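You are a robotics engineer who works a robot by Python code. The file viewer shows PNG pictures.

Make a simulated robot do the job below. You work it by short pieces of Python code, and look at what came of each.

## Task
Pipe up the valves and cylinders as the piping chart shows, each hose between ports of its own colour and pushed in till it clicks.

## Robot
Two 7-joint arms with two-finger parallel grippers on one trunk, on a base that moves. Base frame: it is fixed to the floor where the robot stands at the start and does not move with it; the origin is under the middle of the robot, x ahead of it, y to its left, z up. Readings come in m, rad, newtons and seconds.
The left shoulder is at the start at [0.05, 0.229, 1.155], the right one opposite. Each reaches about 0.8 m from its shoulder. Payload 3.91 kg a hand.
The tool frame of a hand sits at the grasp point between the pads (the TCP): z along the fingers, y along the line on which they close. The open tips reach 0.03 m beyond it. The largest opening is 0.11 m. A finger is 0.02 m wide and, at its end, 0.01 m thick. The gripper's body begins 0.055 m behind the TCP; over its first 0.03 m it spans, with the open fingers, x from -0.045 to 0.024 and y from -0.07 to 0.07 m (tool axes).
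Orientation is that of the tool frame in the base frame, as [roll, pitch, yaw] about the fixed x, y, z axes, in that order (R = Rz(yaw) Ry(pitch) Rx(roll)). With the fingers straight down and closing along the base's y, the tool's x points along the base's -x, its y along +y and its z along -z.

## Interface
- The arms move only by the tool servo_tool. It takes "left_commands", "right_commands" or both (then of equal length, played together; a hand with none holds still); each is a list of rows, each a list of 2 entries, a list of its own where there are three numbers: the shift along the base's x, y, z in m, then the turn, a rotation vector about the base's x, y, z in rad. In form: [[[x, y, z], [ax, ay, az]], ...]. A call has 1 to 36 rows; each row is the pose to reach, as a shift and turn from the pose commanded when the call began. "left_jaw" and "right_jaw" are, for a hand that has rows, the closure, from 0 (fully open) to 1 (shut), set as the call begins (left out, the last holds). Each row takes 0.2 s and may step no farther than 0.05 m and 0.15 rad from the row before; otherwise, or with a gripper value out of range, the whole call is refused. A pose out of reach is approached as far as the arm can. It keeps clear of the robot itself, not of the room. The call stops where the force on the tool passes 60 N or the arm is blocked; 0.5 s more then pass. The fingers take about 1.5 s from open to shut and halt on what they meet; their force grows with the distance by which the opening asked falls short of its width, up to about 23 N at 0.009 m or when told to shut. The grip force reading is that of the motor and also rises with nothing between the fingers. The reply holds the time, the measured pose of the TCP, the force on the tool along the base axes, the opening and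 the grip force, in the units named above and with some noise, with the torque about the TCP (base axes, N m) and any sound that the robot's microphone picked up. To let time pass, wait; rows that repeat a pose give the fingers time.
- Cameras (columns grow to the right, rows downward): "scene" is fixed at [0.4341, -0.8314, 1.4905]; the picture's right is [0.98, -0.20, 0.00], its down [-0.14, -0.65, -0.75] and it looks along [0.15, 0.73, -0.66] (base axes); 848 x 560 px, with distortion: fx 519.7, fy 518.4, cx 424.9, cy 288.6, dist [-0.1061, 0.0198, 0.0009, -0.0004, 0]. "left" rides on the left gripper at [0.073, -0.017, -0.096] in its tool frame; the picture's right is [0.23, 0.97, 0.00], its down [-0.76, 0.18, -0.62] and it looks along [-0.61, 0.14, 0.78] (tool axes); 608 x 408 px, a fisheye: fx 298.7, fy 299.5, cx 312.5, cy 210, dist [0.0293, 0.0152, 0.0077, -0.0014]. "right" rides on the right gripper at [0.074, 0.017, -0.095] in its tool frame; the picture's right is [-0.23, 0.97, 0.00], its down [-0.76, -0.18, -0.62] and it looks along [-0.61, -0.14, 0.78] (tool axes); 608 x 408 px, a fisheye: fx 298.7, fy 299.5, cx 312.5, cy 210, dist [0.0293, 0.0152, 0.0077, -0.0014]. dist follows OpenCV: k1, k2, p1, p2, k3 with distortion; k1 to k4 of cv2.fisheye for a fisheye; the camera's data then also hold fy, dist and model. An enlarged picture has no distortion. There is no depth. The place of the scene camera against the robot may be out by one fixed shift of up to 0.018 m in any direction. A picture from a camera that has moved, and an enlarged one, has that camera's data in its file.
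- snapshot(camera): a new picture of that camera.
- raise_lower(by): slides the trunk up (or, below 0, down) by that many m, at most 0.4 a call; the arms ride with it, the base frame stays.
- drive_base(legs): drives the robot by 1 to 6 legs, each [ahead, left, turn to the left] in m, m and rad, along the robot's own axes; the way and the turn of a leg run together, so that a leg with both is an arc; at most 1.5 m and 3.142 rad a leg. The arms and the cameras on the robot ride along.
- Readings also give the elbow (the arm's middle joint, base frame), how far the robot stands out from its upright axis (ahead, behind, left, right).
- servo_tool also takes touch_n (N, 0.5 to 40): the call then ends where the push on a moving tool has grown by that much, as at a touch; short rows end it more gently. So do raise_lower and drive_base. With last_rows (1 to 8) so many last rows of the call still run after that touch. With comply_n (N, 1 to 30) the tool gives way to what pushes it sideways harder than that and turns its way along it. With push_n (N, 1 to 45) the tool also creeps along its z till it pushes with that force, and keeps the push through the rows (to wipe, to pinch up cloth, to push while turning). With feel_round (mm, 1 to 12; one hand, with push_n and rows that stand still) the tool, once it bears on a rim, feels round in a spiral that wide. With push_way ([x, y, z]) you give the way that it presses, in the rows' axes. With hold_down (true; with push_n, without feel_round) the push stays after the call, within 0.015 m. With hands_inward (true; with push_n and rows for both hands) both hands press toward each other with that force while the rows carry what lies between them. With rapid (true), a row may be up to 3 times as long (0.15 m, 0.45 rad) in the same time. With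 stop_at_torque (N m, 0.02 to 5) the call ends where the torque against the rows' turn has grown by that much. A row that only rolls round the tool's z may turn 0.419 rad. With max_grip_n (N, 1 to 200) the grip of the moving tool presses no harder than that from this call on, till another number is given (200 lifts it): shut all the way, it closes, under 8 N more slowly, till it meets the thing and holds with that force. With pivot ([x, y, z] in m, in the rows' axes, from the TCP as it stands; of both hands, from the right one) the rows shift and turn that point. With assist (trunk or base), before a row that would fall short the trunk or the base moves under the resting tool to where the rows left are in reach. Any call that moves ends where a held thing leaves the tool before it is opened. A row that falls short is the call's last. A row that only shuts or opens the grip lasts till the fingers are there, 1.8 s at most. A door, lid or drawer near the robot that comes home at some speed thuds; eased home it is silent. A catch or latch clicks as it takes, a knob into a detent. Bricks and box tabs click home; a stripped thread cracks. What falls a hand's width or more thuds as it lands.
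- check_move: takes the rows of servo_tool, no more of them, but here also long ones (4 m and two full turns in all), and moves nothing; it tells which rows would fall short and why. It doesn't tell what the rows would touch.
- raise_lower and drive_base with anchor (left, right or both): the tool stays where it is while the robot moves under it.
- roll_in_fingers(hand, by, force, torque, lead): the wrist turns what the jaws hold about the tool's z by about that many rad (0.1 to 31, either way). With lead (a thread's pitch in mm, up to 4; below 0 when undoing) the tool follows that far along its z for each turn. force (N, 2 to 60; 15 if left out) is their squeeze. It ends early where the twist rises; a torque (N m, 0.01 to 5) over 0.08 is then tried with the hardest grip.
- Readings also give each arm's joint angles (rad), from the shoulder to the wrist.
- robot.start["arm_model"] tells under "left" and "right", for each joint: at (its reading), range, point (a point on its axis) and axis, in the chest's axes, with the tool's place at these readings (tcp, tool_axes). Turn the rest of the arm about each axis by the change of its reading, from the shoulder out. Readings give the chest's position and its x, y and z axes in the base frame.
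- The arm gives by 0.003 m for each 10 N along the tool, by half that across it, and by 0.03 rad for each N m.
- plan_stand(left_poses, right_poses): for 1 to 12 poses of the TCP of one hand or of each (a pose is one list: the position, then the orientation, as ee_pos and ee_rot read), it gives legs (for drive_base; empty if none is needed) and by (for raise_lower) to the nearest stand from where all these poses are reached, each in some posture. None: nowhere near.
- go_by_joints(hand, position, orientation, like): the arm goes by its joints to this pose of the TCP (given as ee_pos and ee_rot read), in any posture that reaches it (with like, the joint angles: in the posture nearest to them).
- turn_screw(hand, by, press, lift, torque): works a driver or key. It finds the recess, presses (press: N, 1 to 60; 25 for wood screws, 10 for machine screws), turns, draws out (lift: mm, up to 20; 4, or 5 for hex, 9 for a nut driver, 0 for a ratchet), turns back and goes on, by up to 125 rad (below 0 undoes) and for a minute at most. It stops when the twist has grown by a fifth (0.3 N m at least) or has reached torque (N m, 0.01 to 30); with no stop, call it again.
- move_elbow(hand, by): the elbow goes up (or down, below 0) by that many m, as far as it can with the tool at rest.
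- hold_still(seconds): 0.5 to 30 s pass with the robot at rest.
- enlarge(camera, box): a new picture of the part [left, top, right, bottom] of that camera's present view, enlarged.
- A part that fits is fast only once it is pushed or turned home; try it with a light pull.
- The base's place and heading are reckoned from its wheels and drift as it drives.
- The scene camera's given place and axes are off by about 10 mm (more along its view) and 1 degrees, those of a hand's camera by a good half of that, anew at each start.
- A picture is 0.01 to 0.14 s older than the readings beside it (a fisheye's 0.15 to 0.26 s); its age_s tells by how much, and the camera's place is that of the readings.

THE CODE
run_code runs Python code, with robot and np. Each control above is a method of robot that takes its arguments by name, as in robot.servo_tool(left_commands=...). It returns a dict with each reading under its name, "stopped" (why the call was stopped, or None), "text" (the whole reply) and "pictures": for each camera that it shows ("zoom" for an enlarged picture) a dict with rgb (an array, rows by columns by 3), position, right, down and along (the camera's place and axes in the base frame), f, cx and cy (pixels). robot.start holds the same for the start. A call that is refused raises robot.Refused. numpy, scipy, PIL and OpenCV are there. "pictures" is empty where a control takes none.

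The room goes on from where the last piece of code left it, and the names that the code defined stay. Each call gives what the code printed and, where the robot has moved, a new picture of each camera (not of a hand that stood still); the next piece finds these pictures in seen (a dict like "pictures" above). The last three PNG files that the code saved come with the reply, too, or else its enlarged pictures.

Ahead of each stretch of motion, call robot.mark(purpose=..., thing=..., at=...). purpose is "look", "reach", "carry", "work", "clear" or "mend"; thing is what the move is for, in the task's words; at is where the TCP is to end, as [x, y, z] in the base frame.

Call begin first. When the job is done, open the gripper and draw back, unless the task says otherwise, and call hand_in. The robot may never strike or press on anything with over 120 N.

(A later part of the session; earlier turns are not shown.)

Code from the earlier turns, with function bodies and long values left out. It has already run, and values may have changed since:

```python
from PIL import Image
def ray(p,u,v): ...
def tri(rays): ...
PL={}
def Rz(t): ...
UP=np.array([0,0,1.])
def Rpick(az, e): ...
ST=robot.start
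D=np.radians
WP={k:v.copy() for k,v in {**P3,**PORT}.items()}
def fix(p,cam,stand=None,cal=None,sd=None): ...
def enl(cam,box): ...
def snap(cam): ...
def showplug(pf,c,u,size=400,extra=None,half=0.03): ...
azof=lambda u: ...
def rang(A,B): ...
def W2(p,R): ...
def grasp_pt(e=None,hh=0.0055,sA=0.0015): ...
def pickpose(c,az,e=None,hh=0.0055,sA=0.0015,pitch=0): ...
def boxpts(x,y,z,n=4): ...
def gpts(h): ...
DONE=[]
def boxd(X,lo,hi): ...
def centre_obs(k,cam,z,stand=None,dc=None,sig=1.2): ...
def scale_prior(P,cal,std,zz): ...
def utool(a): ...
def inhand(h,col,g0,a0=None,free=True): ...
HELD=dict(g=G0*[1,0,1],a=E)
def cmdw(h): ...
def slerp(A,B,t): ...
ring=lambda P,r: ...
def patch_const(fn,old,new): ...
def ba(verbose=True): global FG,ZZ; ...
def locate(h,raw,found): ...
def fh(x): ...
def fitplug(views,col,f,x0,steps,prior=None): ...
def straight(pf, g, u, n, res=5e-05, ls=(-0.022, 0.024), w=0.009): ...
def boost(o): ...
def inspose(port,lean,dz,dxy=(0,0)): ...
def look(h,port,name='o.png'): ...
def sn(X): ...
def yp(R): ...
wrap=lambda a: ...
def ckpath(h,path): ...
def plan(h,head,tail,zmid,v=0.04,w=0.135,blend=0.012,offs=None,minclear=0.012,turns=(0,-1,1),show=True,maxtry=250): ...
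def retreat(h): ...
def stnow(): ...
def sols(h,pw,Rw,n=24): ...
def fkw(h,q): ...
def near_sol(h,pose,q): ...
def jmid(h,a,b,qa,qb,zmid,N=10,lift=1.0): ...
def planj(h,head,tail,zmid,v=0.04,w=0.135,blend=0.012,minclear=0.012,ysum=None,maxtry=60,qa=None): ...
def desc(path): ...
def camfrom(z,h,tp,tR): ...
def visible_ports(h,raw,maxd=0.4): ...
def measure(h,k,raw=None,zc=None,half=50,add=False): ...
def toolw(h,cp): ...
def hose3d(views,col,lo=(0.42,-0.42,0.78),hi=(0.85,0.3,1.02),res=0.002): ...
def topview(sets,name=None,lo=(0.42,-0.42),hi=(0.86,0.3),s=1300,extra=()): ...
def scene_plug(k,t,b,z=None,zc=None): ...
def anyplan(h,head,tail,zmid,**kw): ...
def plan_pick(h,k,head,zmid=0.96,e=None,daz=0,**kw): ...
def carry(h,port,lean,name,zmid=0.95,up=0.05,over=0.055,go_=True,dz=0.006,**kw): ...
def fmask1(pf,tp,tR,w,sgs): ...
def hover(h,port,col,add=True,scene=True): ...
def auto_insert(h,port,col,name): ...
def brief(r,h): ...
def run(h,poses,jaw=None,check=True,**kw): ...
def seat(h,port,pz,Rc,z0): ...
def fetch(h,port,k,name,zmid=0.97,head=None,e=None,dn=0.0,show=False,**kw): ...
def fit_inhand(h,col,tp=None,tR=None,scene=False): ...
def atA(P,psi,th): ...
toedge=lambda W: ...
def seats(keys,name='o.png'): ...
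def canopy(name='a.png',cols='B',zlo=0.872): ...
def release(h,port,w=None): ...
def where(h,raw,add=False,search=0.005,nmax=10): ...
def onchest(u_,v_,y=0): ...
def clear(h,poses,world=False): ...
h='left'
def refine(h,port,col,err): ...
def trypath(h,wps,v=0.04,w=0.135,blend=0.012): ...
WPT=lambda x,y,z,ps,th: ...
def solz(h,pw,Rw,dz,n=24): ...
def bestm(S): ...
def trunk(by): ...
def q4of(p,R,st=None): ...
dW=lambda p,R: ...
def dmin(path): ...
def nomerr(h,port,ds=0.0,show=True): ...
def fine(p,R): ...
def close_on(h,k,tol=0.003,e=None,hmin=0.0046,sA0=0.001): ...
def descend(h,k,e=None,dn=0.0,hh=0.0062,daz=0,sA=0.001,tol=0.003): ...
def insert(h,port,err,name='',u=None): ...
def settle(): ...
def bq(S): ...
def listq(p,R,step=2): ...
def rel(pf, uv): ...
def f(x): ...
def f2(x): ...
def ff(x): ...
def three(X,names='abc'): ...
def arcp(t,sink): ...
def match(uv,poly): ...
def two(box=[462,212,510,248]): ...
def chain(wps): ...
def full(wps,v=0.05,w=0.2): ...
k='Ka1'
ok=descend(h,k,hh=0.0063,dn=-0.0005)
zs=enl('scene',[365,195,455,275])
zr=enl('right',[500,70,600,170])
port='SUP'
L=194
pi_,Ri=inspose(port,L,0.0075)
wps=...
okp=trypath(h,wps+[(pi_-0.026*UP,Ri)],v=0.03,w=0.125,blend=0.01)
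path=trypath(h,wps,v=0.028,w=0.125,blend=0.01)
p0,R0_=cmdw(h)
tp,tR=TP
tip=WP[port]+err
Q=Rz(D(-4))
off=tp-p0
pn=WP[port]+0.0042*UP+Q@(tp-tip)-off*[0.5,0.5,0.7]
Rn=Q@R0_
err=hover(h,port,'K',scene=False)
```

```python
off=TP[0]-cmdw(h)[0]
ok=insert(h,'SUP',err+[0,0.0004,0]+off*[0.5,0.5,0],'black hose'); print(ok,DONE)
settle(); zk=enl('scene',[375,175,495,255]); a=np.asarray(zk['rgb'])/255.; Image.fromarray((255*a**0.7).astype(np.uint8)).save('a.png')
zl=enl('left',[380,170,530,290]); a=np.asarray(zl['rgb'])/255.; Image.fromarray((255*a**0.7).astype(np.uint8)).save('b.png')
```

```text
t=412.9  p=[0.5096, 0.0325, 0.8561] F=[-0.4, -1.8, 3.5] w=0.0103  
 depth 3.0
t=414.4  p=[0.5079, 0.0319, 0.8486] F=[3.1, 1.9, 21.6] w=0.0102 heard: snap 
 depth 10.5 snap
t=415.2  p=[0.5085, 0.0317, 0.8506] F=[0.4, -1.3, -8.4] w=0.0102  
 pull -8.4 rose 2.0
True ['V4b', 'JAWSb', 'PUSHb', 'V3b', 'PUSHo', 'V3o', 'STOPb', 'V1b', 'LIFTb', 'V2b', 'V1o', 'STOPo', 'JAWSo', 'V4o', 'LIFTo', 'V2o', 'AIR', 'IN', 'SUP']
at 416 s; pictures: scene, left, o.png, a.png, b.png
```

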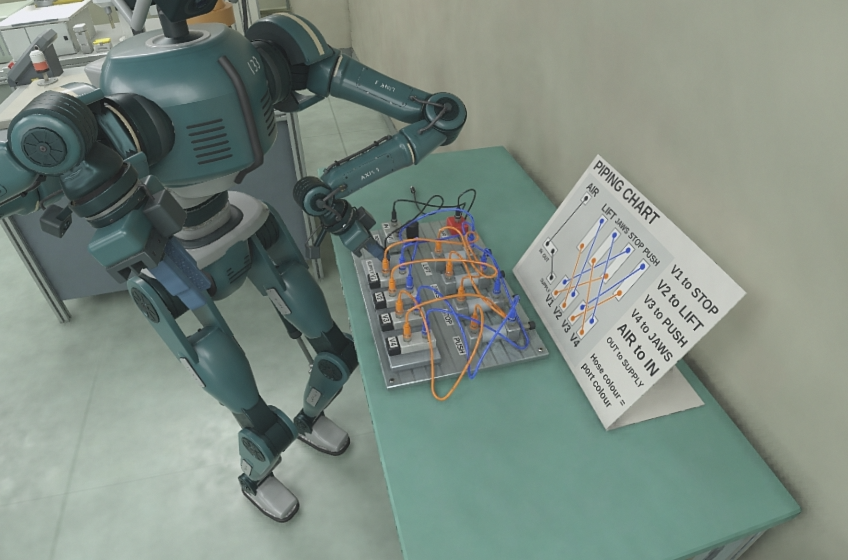

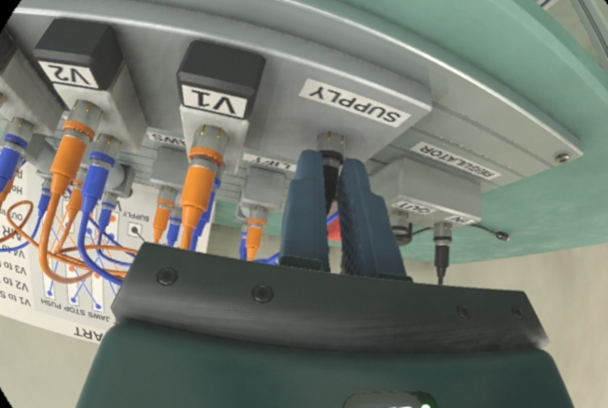

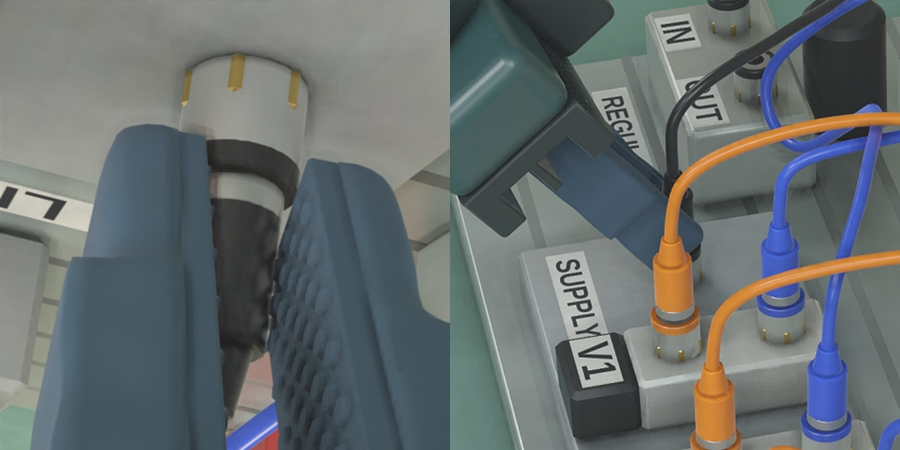

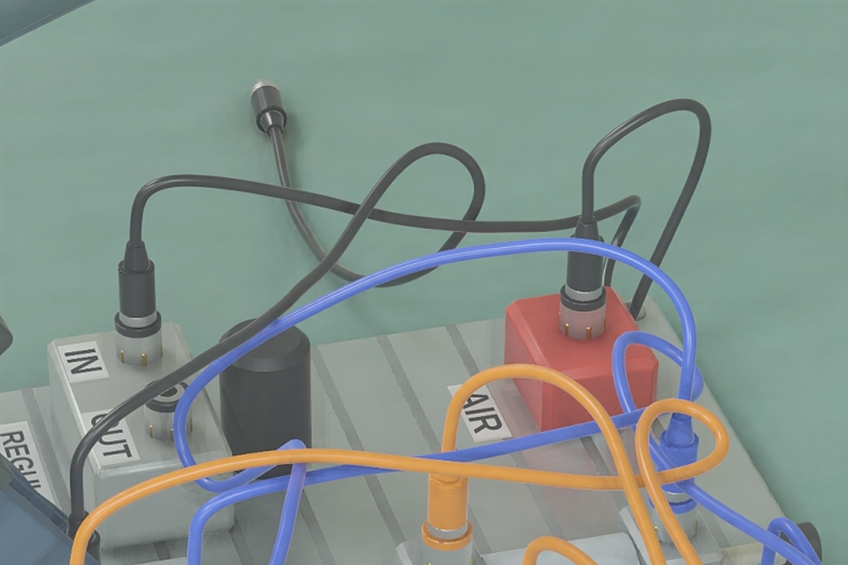

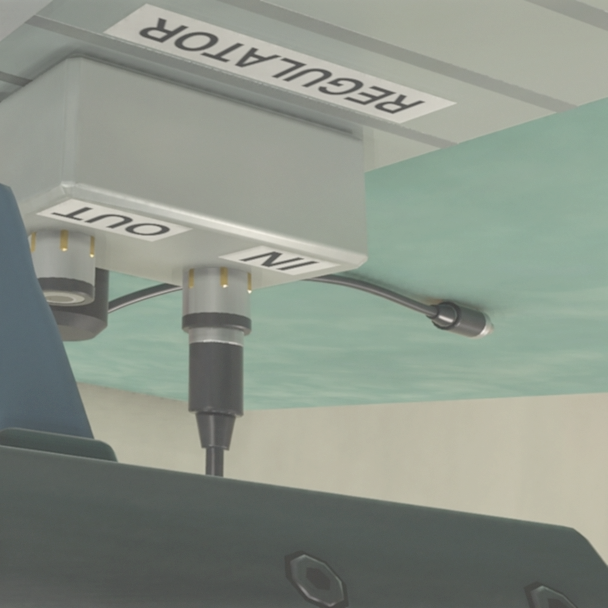

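```python
k='Ka2'; scene_plug(k,(262,79),(275,130),zk); c,u=PL[k]
p0,R0_=cmdw(h); ps,th=yp(R0_); p,R=pickpose(c,azof(u),e=D(40),sA=0.0); pre=p+0.03*UP; print(fine(p,R),clear(h,[(p,R)],True))
wps=[(p0+[-0.004,-0.002,0.015],Rpick(ps,th-D(1))),(p0+[0.0,-0.004,0.042],Rpick(ps+D(2),th-D(5))),(p0+[0.02,-0.005,0.078],Rpick(ps+D(5),D(113))),WPT(0.575,0.04,0.97,198,95),WPT(0.645,0.12,0.99,175,72),WPT(0.68,0.25,0.96,122,54),(pre+[0.006,-0.012,0.04],R),(pre,R)]
print([dW(*x) for x in wps]); path=trypath(h,wps,v=0.035,w=0.125,blend=0.01)
HELD_=dict(HELD); HELD.update(g=grasp_pt(D(40)),a=D(40)); pi_,Ri=inspose('OUT',25,0.0); HELD.update(HELD_)
c1=[(p,R),(p+0.03*UP,R),WPT(0.69,0.27,0.94,68,58),WPT(0.665,0.175,0.965,40,90),WPT(0.605,0.125,0.955,27,120),(pi_+0.04*UP,Ri),(pi_-0.02*UP,Ri)]
print(full(wps+c1,v=0.06,w=0.25))
if path:
    release(h,'SUP')
    robot.mark(purpose='reach',thing='free plug of the black hose from SUPPLY',at=list(map(float,W2(p,R)[0])))
    r=run(h,path); settle()
    raw=snap(h); im,off=measure(h,k,raw); im.save('o.png')
```

```text
Ka2 [0.6519 0.3593 0.7859] 86.5 89
{'knob': 70.0, 'IN': 82.2, 'AIR': 87.4, 'reg': np.float64(65.9), 'box': np.float64(73.7), 'pan': np.float64(60.5)} {'chart': 0.2472, 'table': 0.0281, 'panel': 0.0578, 'plugs': 0.0603, 'chest': 0.2654}
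[0.271, 0.255, 0.242, 0.253, 0.328, 0.359, 0.318, 0.337]
26 {'chart': 0.2281, 'table': 0.0581, 'panel': 0.0694, 'plugs': 0.0456, 'chest': 0.0223} every row is in reach
(24, (0.24, 2), {'panel': 39, 'plugs': 25}, 'every row is in reach')
t=416.1  p=[0.5084, 0.0326, 0.8504] F=[0.6, 1.1, -0.1] w=0.0283  
t=421.8  p=[0.6497, 0.3441, 0.8383] F=[0.7, -0.5, -0.4] w=0.0283  q=[1.047, 1.459, -1.918, 2.098, 0.965, -1.759, -0.017]
Ka2 at [0.6539 0.3602 0.7859] az 85.6 moved [2.  0.9 0. ] score 116 tool-cmd [-0.1 -2.6  1. ] in tool [-26.7   2.   49.4]
at 422 s; pictures: scene, left, o.png
```

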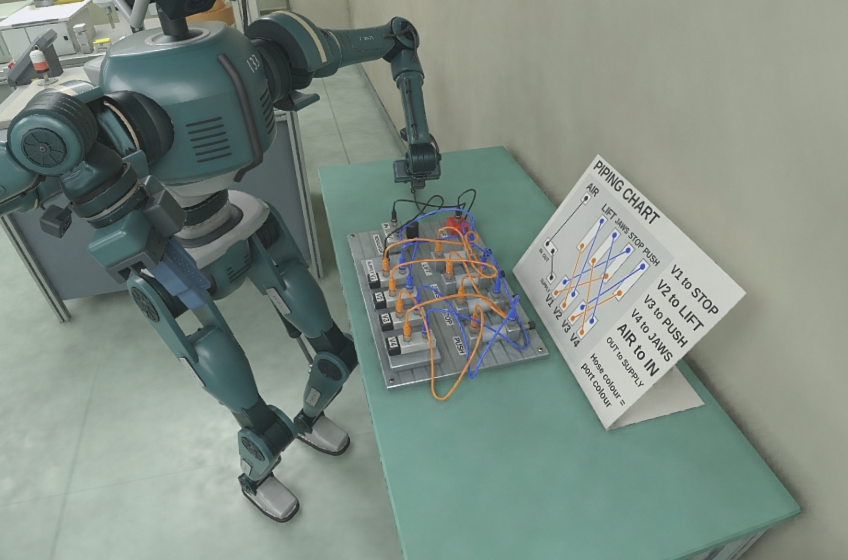

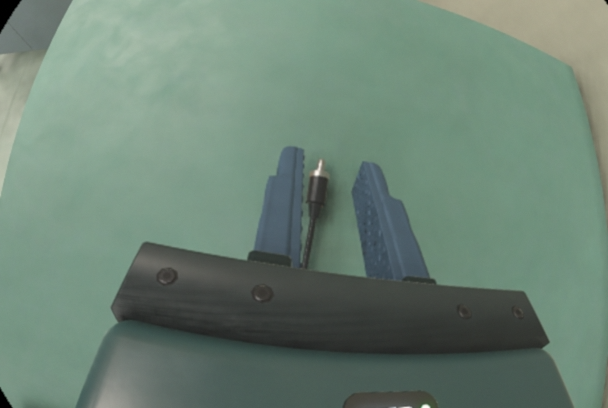

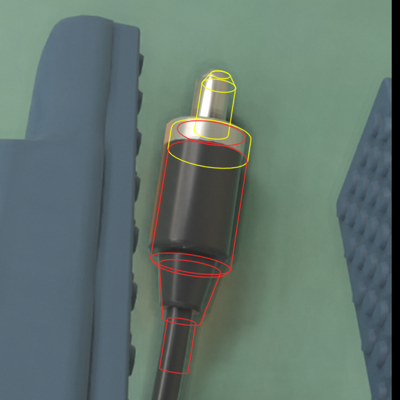

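```python
ok=descend(h,k,e=D(40),hh=0.0066,sA=0.0,dn=0.0004); print(ok,HELD)
zs=enl('scene',[370,190,480,263]); zr=enl('right',[510,80,608,180]); Image.fromarray(zs['rgb']).save('a.png'); Image.fromarray(zr['rgb']).save('b.png')
```

```text
Ka2 at [0.6539 0.3602 0.7859] az 85.6 moved [-0.  0.  0.] score 95 tool-cmd [-0.1 -2.6  1. ] in tool [-26.7   2.   49.4]
t=424.5 STOP p=[0.6508, 0.3487, 0.8072] F=[0.0, 0.2, 0.6] w=0.0196 stopped in row 6 (left hand): the force on the tool changed by as much as was asked; the c 
Ka2 at [0.6523 0.3576 0.7859] az 94.0 moved [-1.6 -2.6  0. ] score 34 tool-cmd [-0.  -1.5 -0.3] in tool [-7.  -1.  24.3]
 h 5.9 sA 2.8 y -1.0 yaw -8.3
t=425.1  p=[0.6508, 0.3487, 0.8072] F=[0.2, 0.5, -0.1] w=0.0109  
 in hand: ds,dh,dy mm [-0.8 -0.   0. ] pitch,yaw deg [-0.   0.1] score 15
True {'g': array([-0.007 , -0.    ,  0.0243]), 'a': 0.6994861183115191}
at 425 s; pictures: scene, left, o.png, a.png, b.png
```

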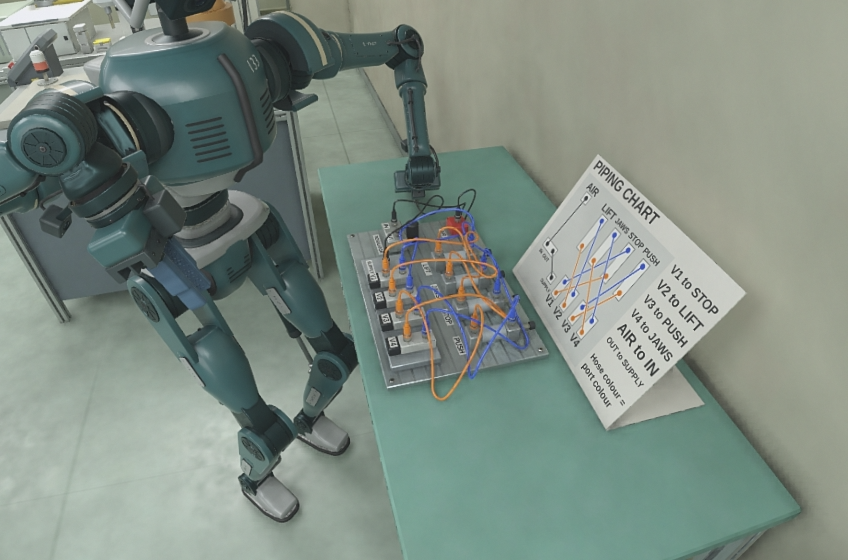

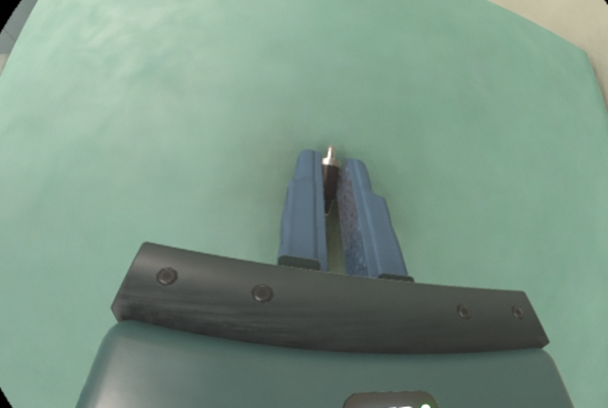

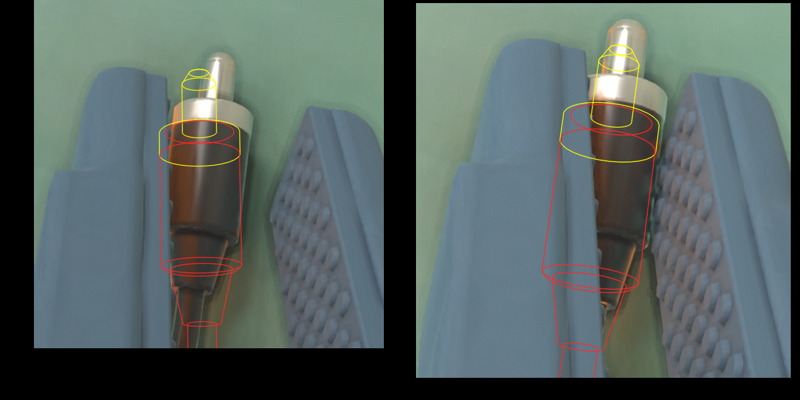

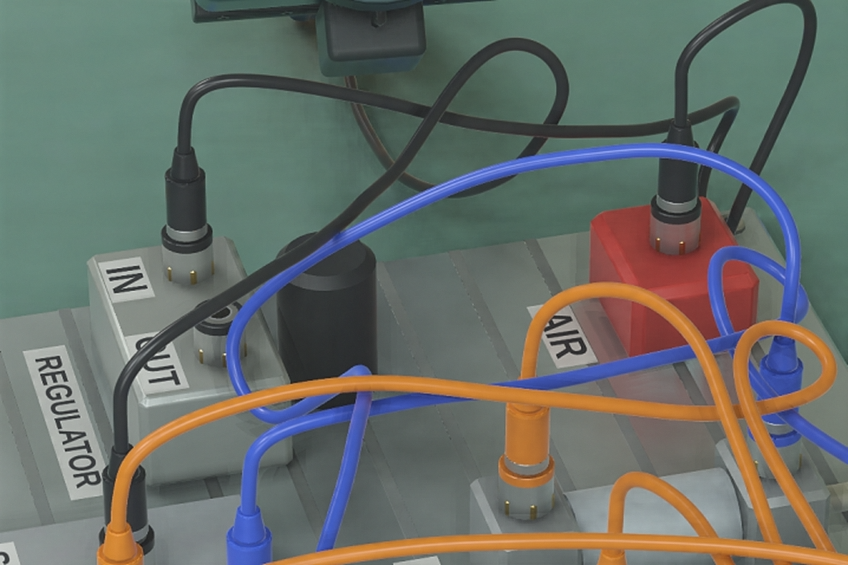

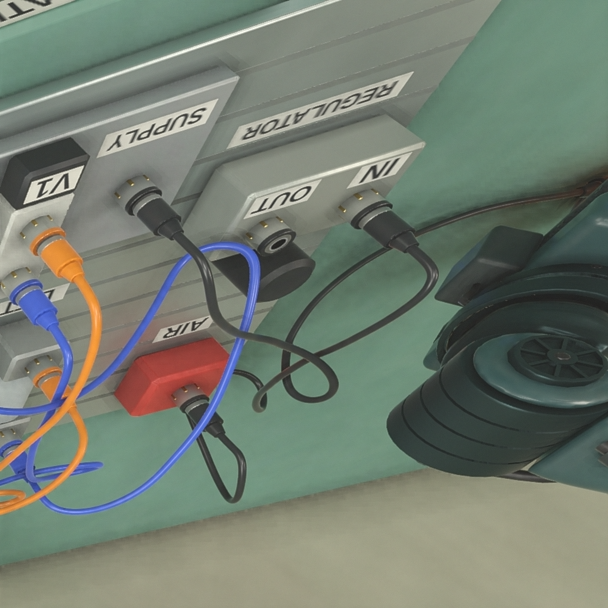

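```python
HELD.update(g=np.array([-0.005,0,0.0267]),a=D(40))
z_,pf,dc=inhand(h,'K',HELD['g']); showplug(pf,HELD['g'],utool(HELD['a']),450,half=0.025).save('o.png')
port='OUT'; L=25; p0,R0_=cmdw(h); pi_,Ri=inspose(port,L,0.008); print(pi_)
wps=[(p0+0.025*UP,R0_),WPT(0.665,0.33,0.885,82,46),WPT(0.69,0.265,0.945,66,60),WPT(0.665,0.175,0.965,40,90),WPT(0.607,0.125,0.955,27,121),(pi_+[0.003,0,0.04],Ri),(pi_,Ri)]
print([dW(*x) for x in wps]); okp=trypath(h,wps+[(pi_-0.026*UP,Ri)],v=0.03,w=0.125,blend=0.01)
path=trypath(h,wps,v=0.028,w=0.125,blend=0.01)
```

```text
[0.5871 0.115  0.884 ]
[0.341, 0.304, 0.273, 0.277, 0.313, 0.334, 0.348]
22 {'chart': 0.1978, 'table': 0.0378, 'panel': 0.0431, 'plugs': 0.0259, 'chest': 0.2257} every row is in reach
21 {'chart': 0.2086, 'table': 0.0374, 'panel': 0.0664, 'plugs': 0.0407, 'chest': 0.2259} every row is in reach
at 425 s; pictures: scene, o.png
```

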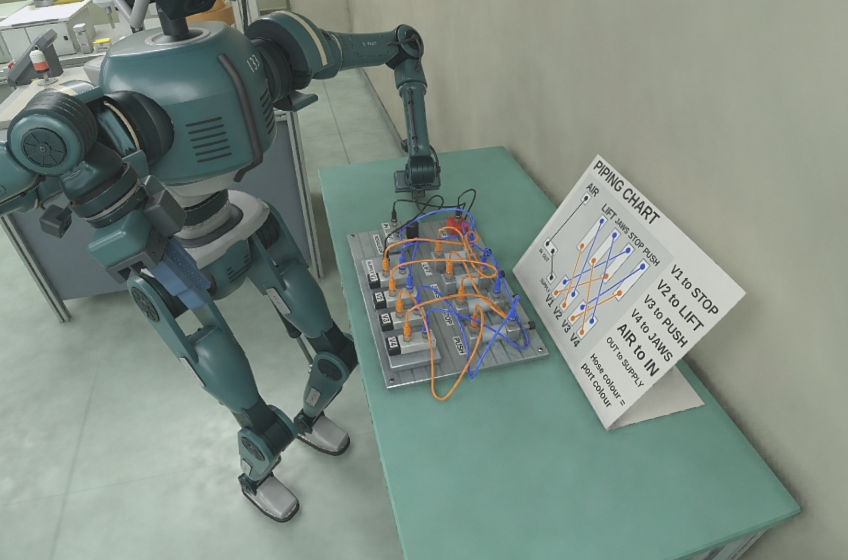

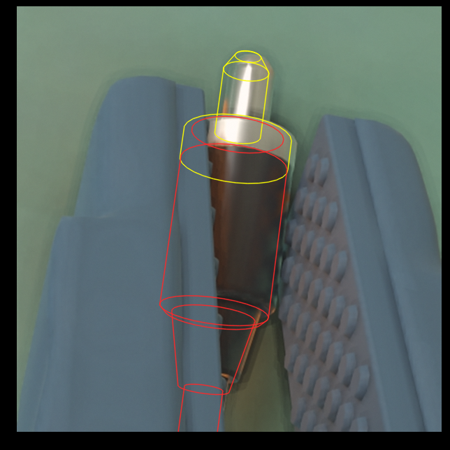

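```python
robot.mark(purpose='carry',thing='black hose from SUPPLY to OUT',at=list(map(float,path[-1][0])))
r=run(h,path)
if not r['stopped']:
    settle(); raw=snap(h); tp,tR,f_=where(h,raw,add=False); TP=(tp,tR); print(list(f_)); err=nomerr(h,port,0.0); print('tool-cmd',(tp-cmdw(h)[0])*1e3)
    zs,zq,zr=three(WP[port]+0.02*UP)
```

```text
t=429.8  p=[0.5875, 0.118, 0.8826] F=[0.2, 0.3, -0.5] w=0.0109  q=[1.105, 1.48, -1.656, 2.054, 2.049, -1.066, -1.696]
[]
 tip-port [-0.1 -1.5  7. ] [-0.006  0.003 -1.   ]
tool-cmd [ 0.1319 -1.6856 -1.1184]
at 430 s; pictures: scene, left, h.png, o.png
```

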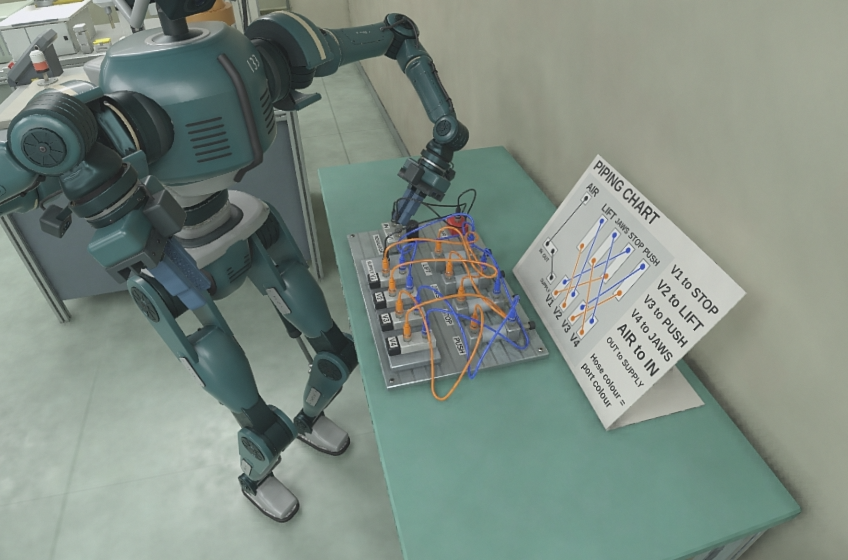

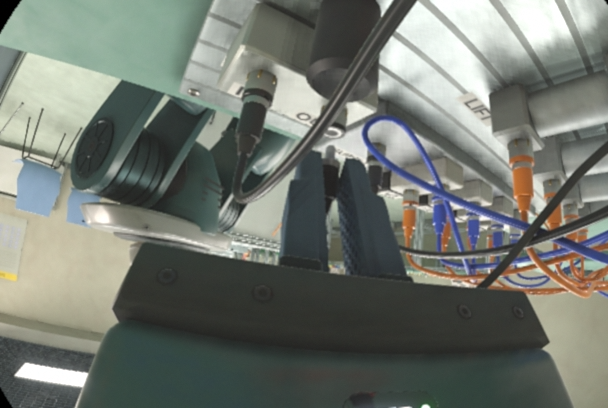

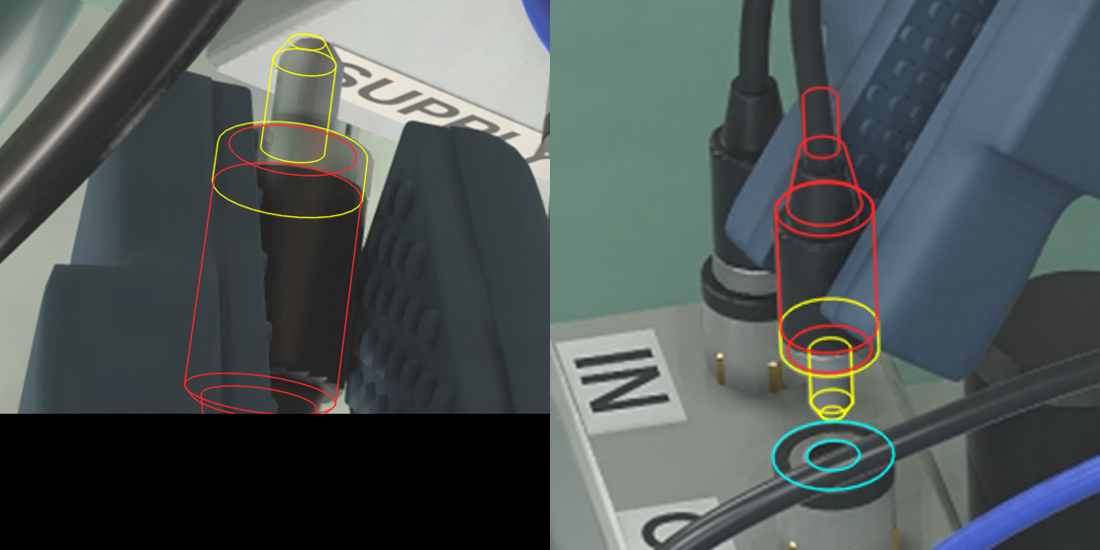

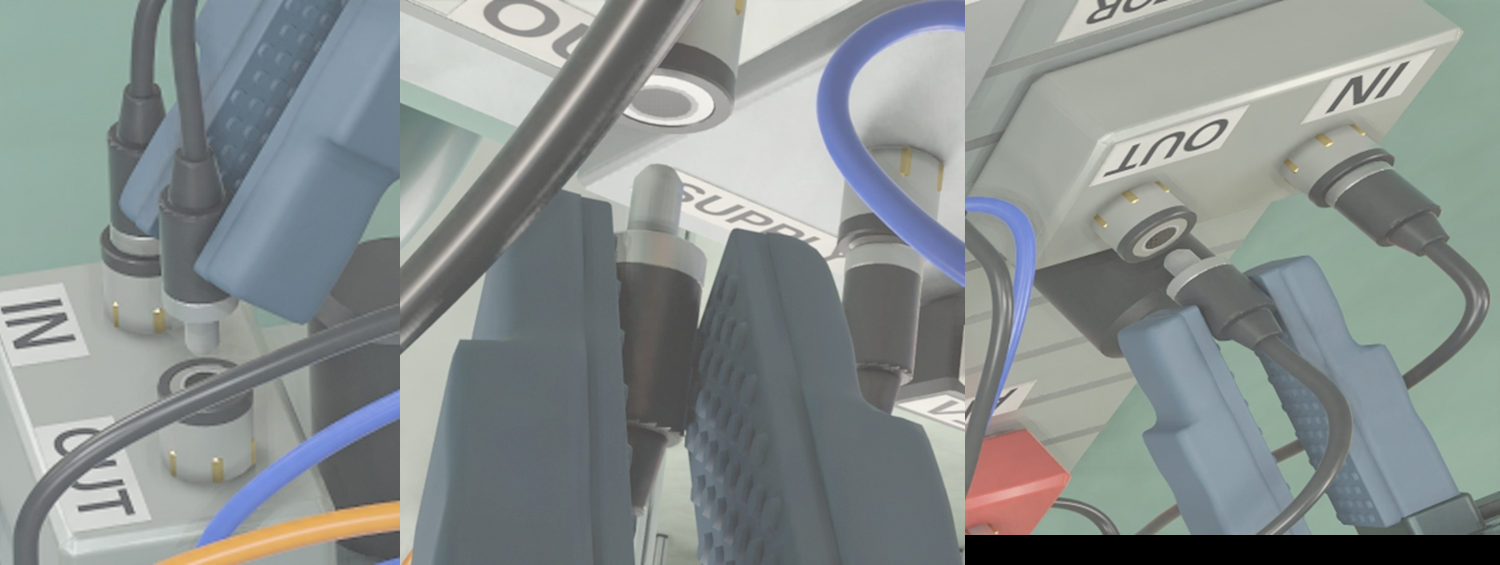

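```python
pfs=fix(zs,'scene'); pfh=camfrom(zq,h,tp,tR); pfr=fix(zr,'right')
ta=tri([ray(pfh,276.6,183),ray(pfs,426,347)]); pa=tri([ray(pfh,287.4,106.5),ray(pfs,430,383)]); e3=ta[0]-pa[0]; print(e3*1e3,(pa[0]-WP[port])*1e3,ta[1],pa[1],err*1e3)
if np.linalg.norm(e3-err)<0.002:
    off=TP[0]-cmdw(h)[0]
    ok=insert(h,'OUT',0.5*(e3+err)+off*[0.3,0.3,0],'black hose'); print(ok,len(DONE))
```

```text
[-0.6656 -0.6853  7.5964] [ 0.3751 -1.1014  0.1233] [0.0002036112014428347, 0.000203611201442896] [0.0004392725696424341, 0.0004392725696423151] [-0.1162 -1.5107  6.9667]
t=431.3  p=[0.5885, 0.1173, 0.8729] F=[0.5, 4.3, 3.6] w=0.0109  
 depth 2.7
t=432.6  p=[0.5882, 0.1199, 0.8654] F=[1.2, 5.0, 19.1] w=0.0109 heard: snap 
 depth 10.2 snap
t=433.2  p=[0.5879, 0.1198, 0.8657] F=[-2.5, -2.2, -6.6] w=0.0109  
 pull -6.6 rose 0.3
True 20
at 433 s; pictures: scene, left, o.png
```

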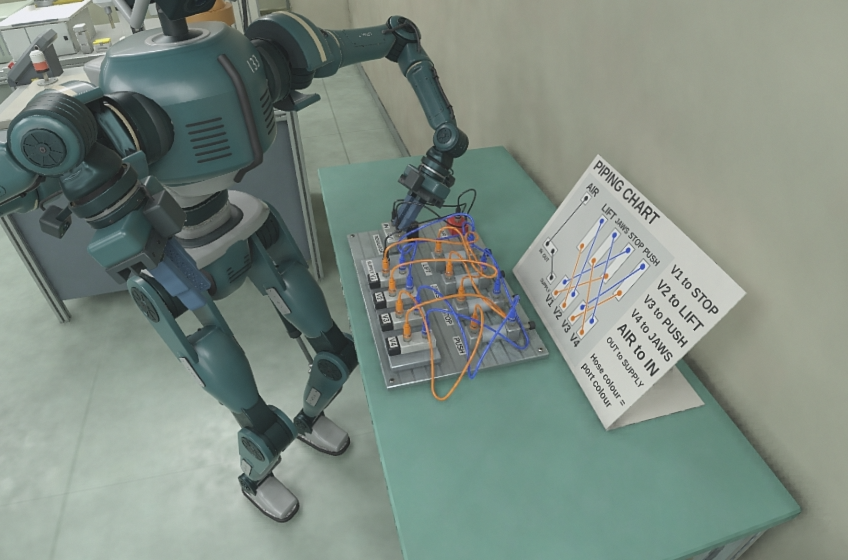

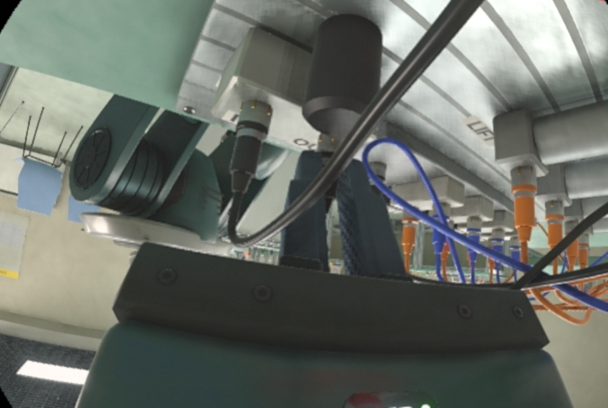

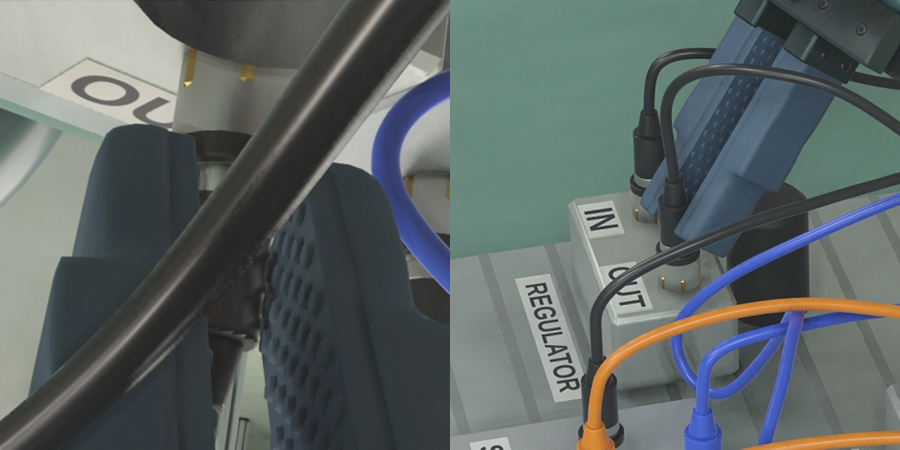

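```python
print(cmdw(h))
print(len(DONE), DONE)
```

```text
(array([0.5877, 0.1169, 0.8694]), array([[ 0.6943,  0.4226, -0.5826],
       [ 0.3237, -0.9063, -0.2717],
       [-0.6428,  0.    , -0.766 ]]))
20 ['V4b', 'JAWSb', 'PUSHb', 'V3b', 'PUSHo', 'V3o', 'STOPb', 'V1b', 'LIFTb', 'V2b', 'V1o', 'STOPo', 'JAWSo', 'V4o', 'LIFTo', 'V2o', 'AIR', 'IN', 'SUP', 'OUT']
at 433 s; pictures: none, as the robot has not moved
```

```python
p0,R0=cmdw(h)
print(np.degrees(yp(R0)))
z=R0[:,2]
wps=[(p0-0.0025*UP-0.06*z,R0),WPT(*(p0-0.06*z+np.array([0.02,0.03,0.07])),25,122),WPT(0.68,0.28,1.04,25,105)]
for w_ in wps: print(w_[0],dW(*w_))
pth=trypath(h,wps)
s=snap('scene'); Image.fromarray(s['rgb']).save('a.png')
l=snap('left'); Image.fromarray(l['rgb']).resize((1216,816)).save('b.png')
```

```text
[ 25. 130.]
[0.6227 0.1332 0.9129] 0.365
[0.6427 0.1632 0.9854] 0.342
[0.68 0.28 1.04] 0.339
9 {'chart': 0.2029, 'table': 0.1121, 'panel': 0.0657, 'plugs': 0.039, 'chest': 0.2494} every row is in reach
at 433 s; pictures: scene, a.png, b.png
```

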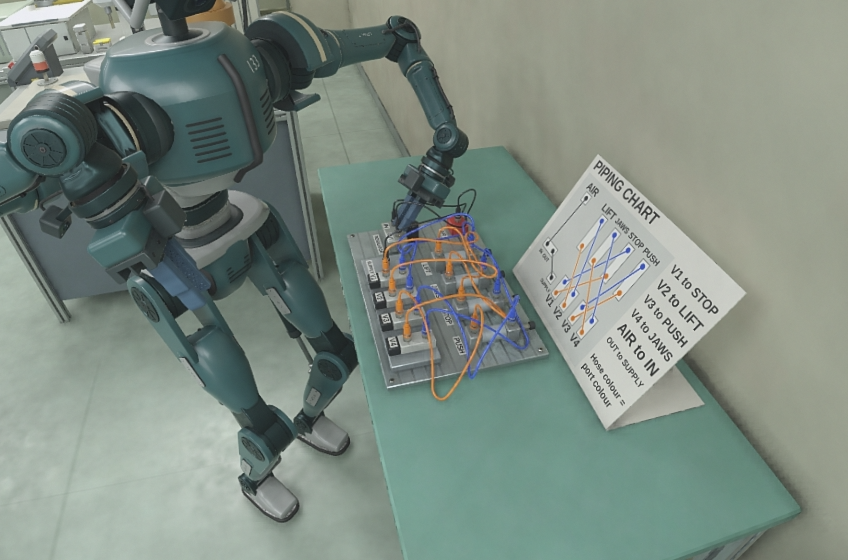

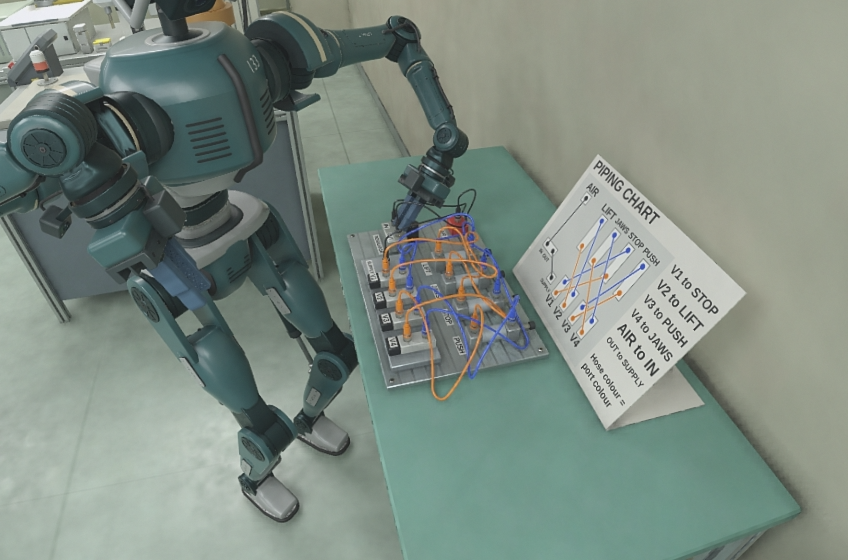

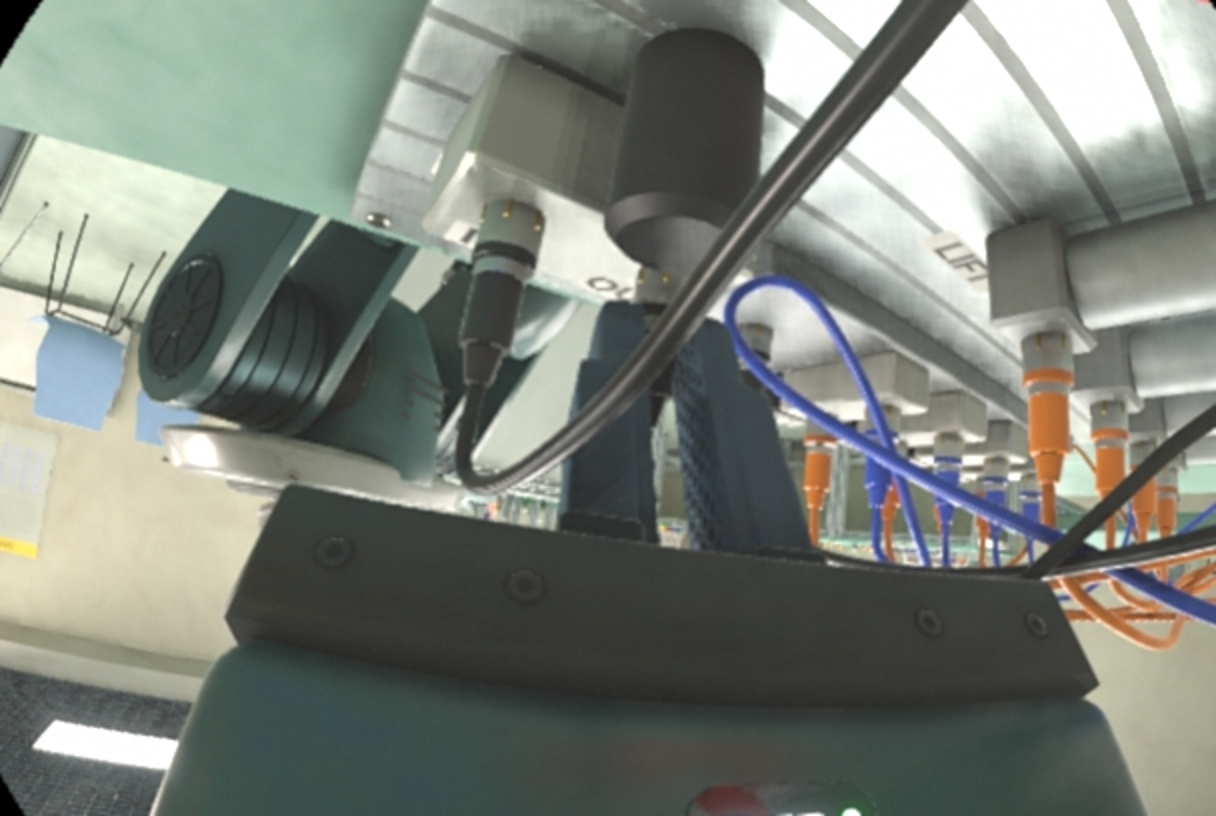

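```python
r=release(h,'OUT',w=0.023)
p0,R0=cmdw(h); z=R0[:,2]
wps=[(p0-0.065*z,R0),WPT(*(p0-0.065*z+np.array([0.02,0.02,0.06])),25,124)]
pth=trypath(h,wps,v=0.022,w=0.1)
robot.mark(purpose='clear',thing='hose at OUT',at=list(map(float,pth[-1][0])))
r=run(h,pth)
```

```text
t=433.9  p=[0.5882, 0.1187, 0.8673] F=[0.2, -0.5, 0.9] w=0.023  
8 {'chart': 0.202, 'table': 0.1055, 'panel': 0.0584, 'plugs': 0.034, 'chest': 0.2498} every row is in reach
t=436.0  p=[0.6446, 0.1595, 0.9759] F=[-0.7, 1.5, 1.1] w=0.023
at 436 s; pictures: scene, left
```

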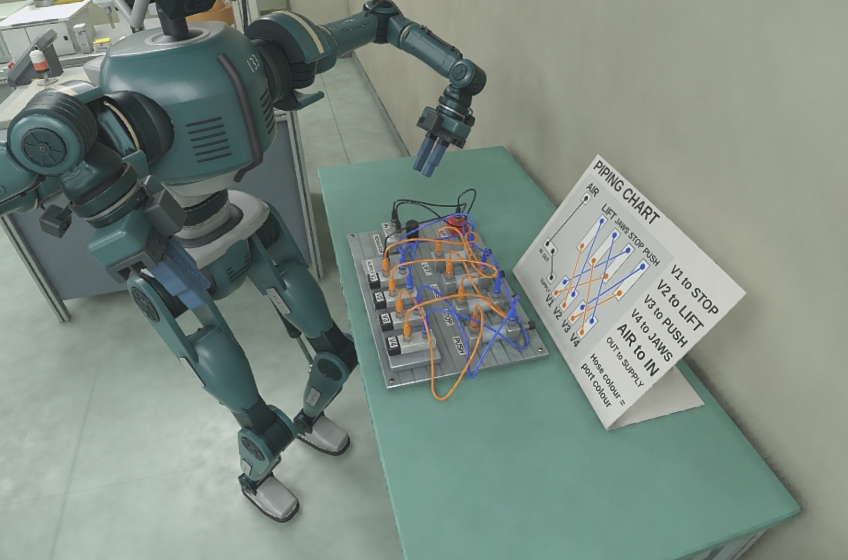

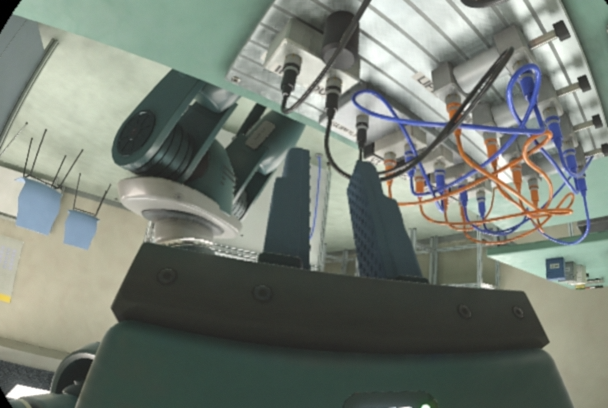

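```python
a=enl('left',[240,0,600,260]); Image.fromarray(a['rgb'][::-1,::-1]).resize((1300,int(1300*a['rgb'].shape[0]/a['rgb'].shape[1]))).save('a.png')
b=enl('scene',[335,175,565,415]); Image.fromarray(b['rgb']).resize((1150,int(1150*b['rgb'].shape[0]/b['rgb'].shape[1]))).save('b.png')
keys=['V1o','V1b','V2o','V2b','V3o','V3b','V4o','V4b','LIFTo','LIFTb','JAWSo','JAWSb','STOPo','STOPb','PUSHo','PUSHb','AIR','IN','OUT','SUP']
seats(keys,'o.png')
```

```text
at 436 s; pictures: a.png, b.png, o.png
```

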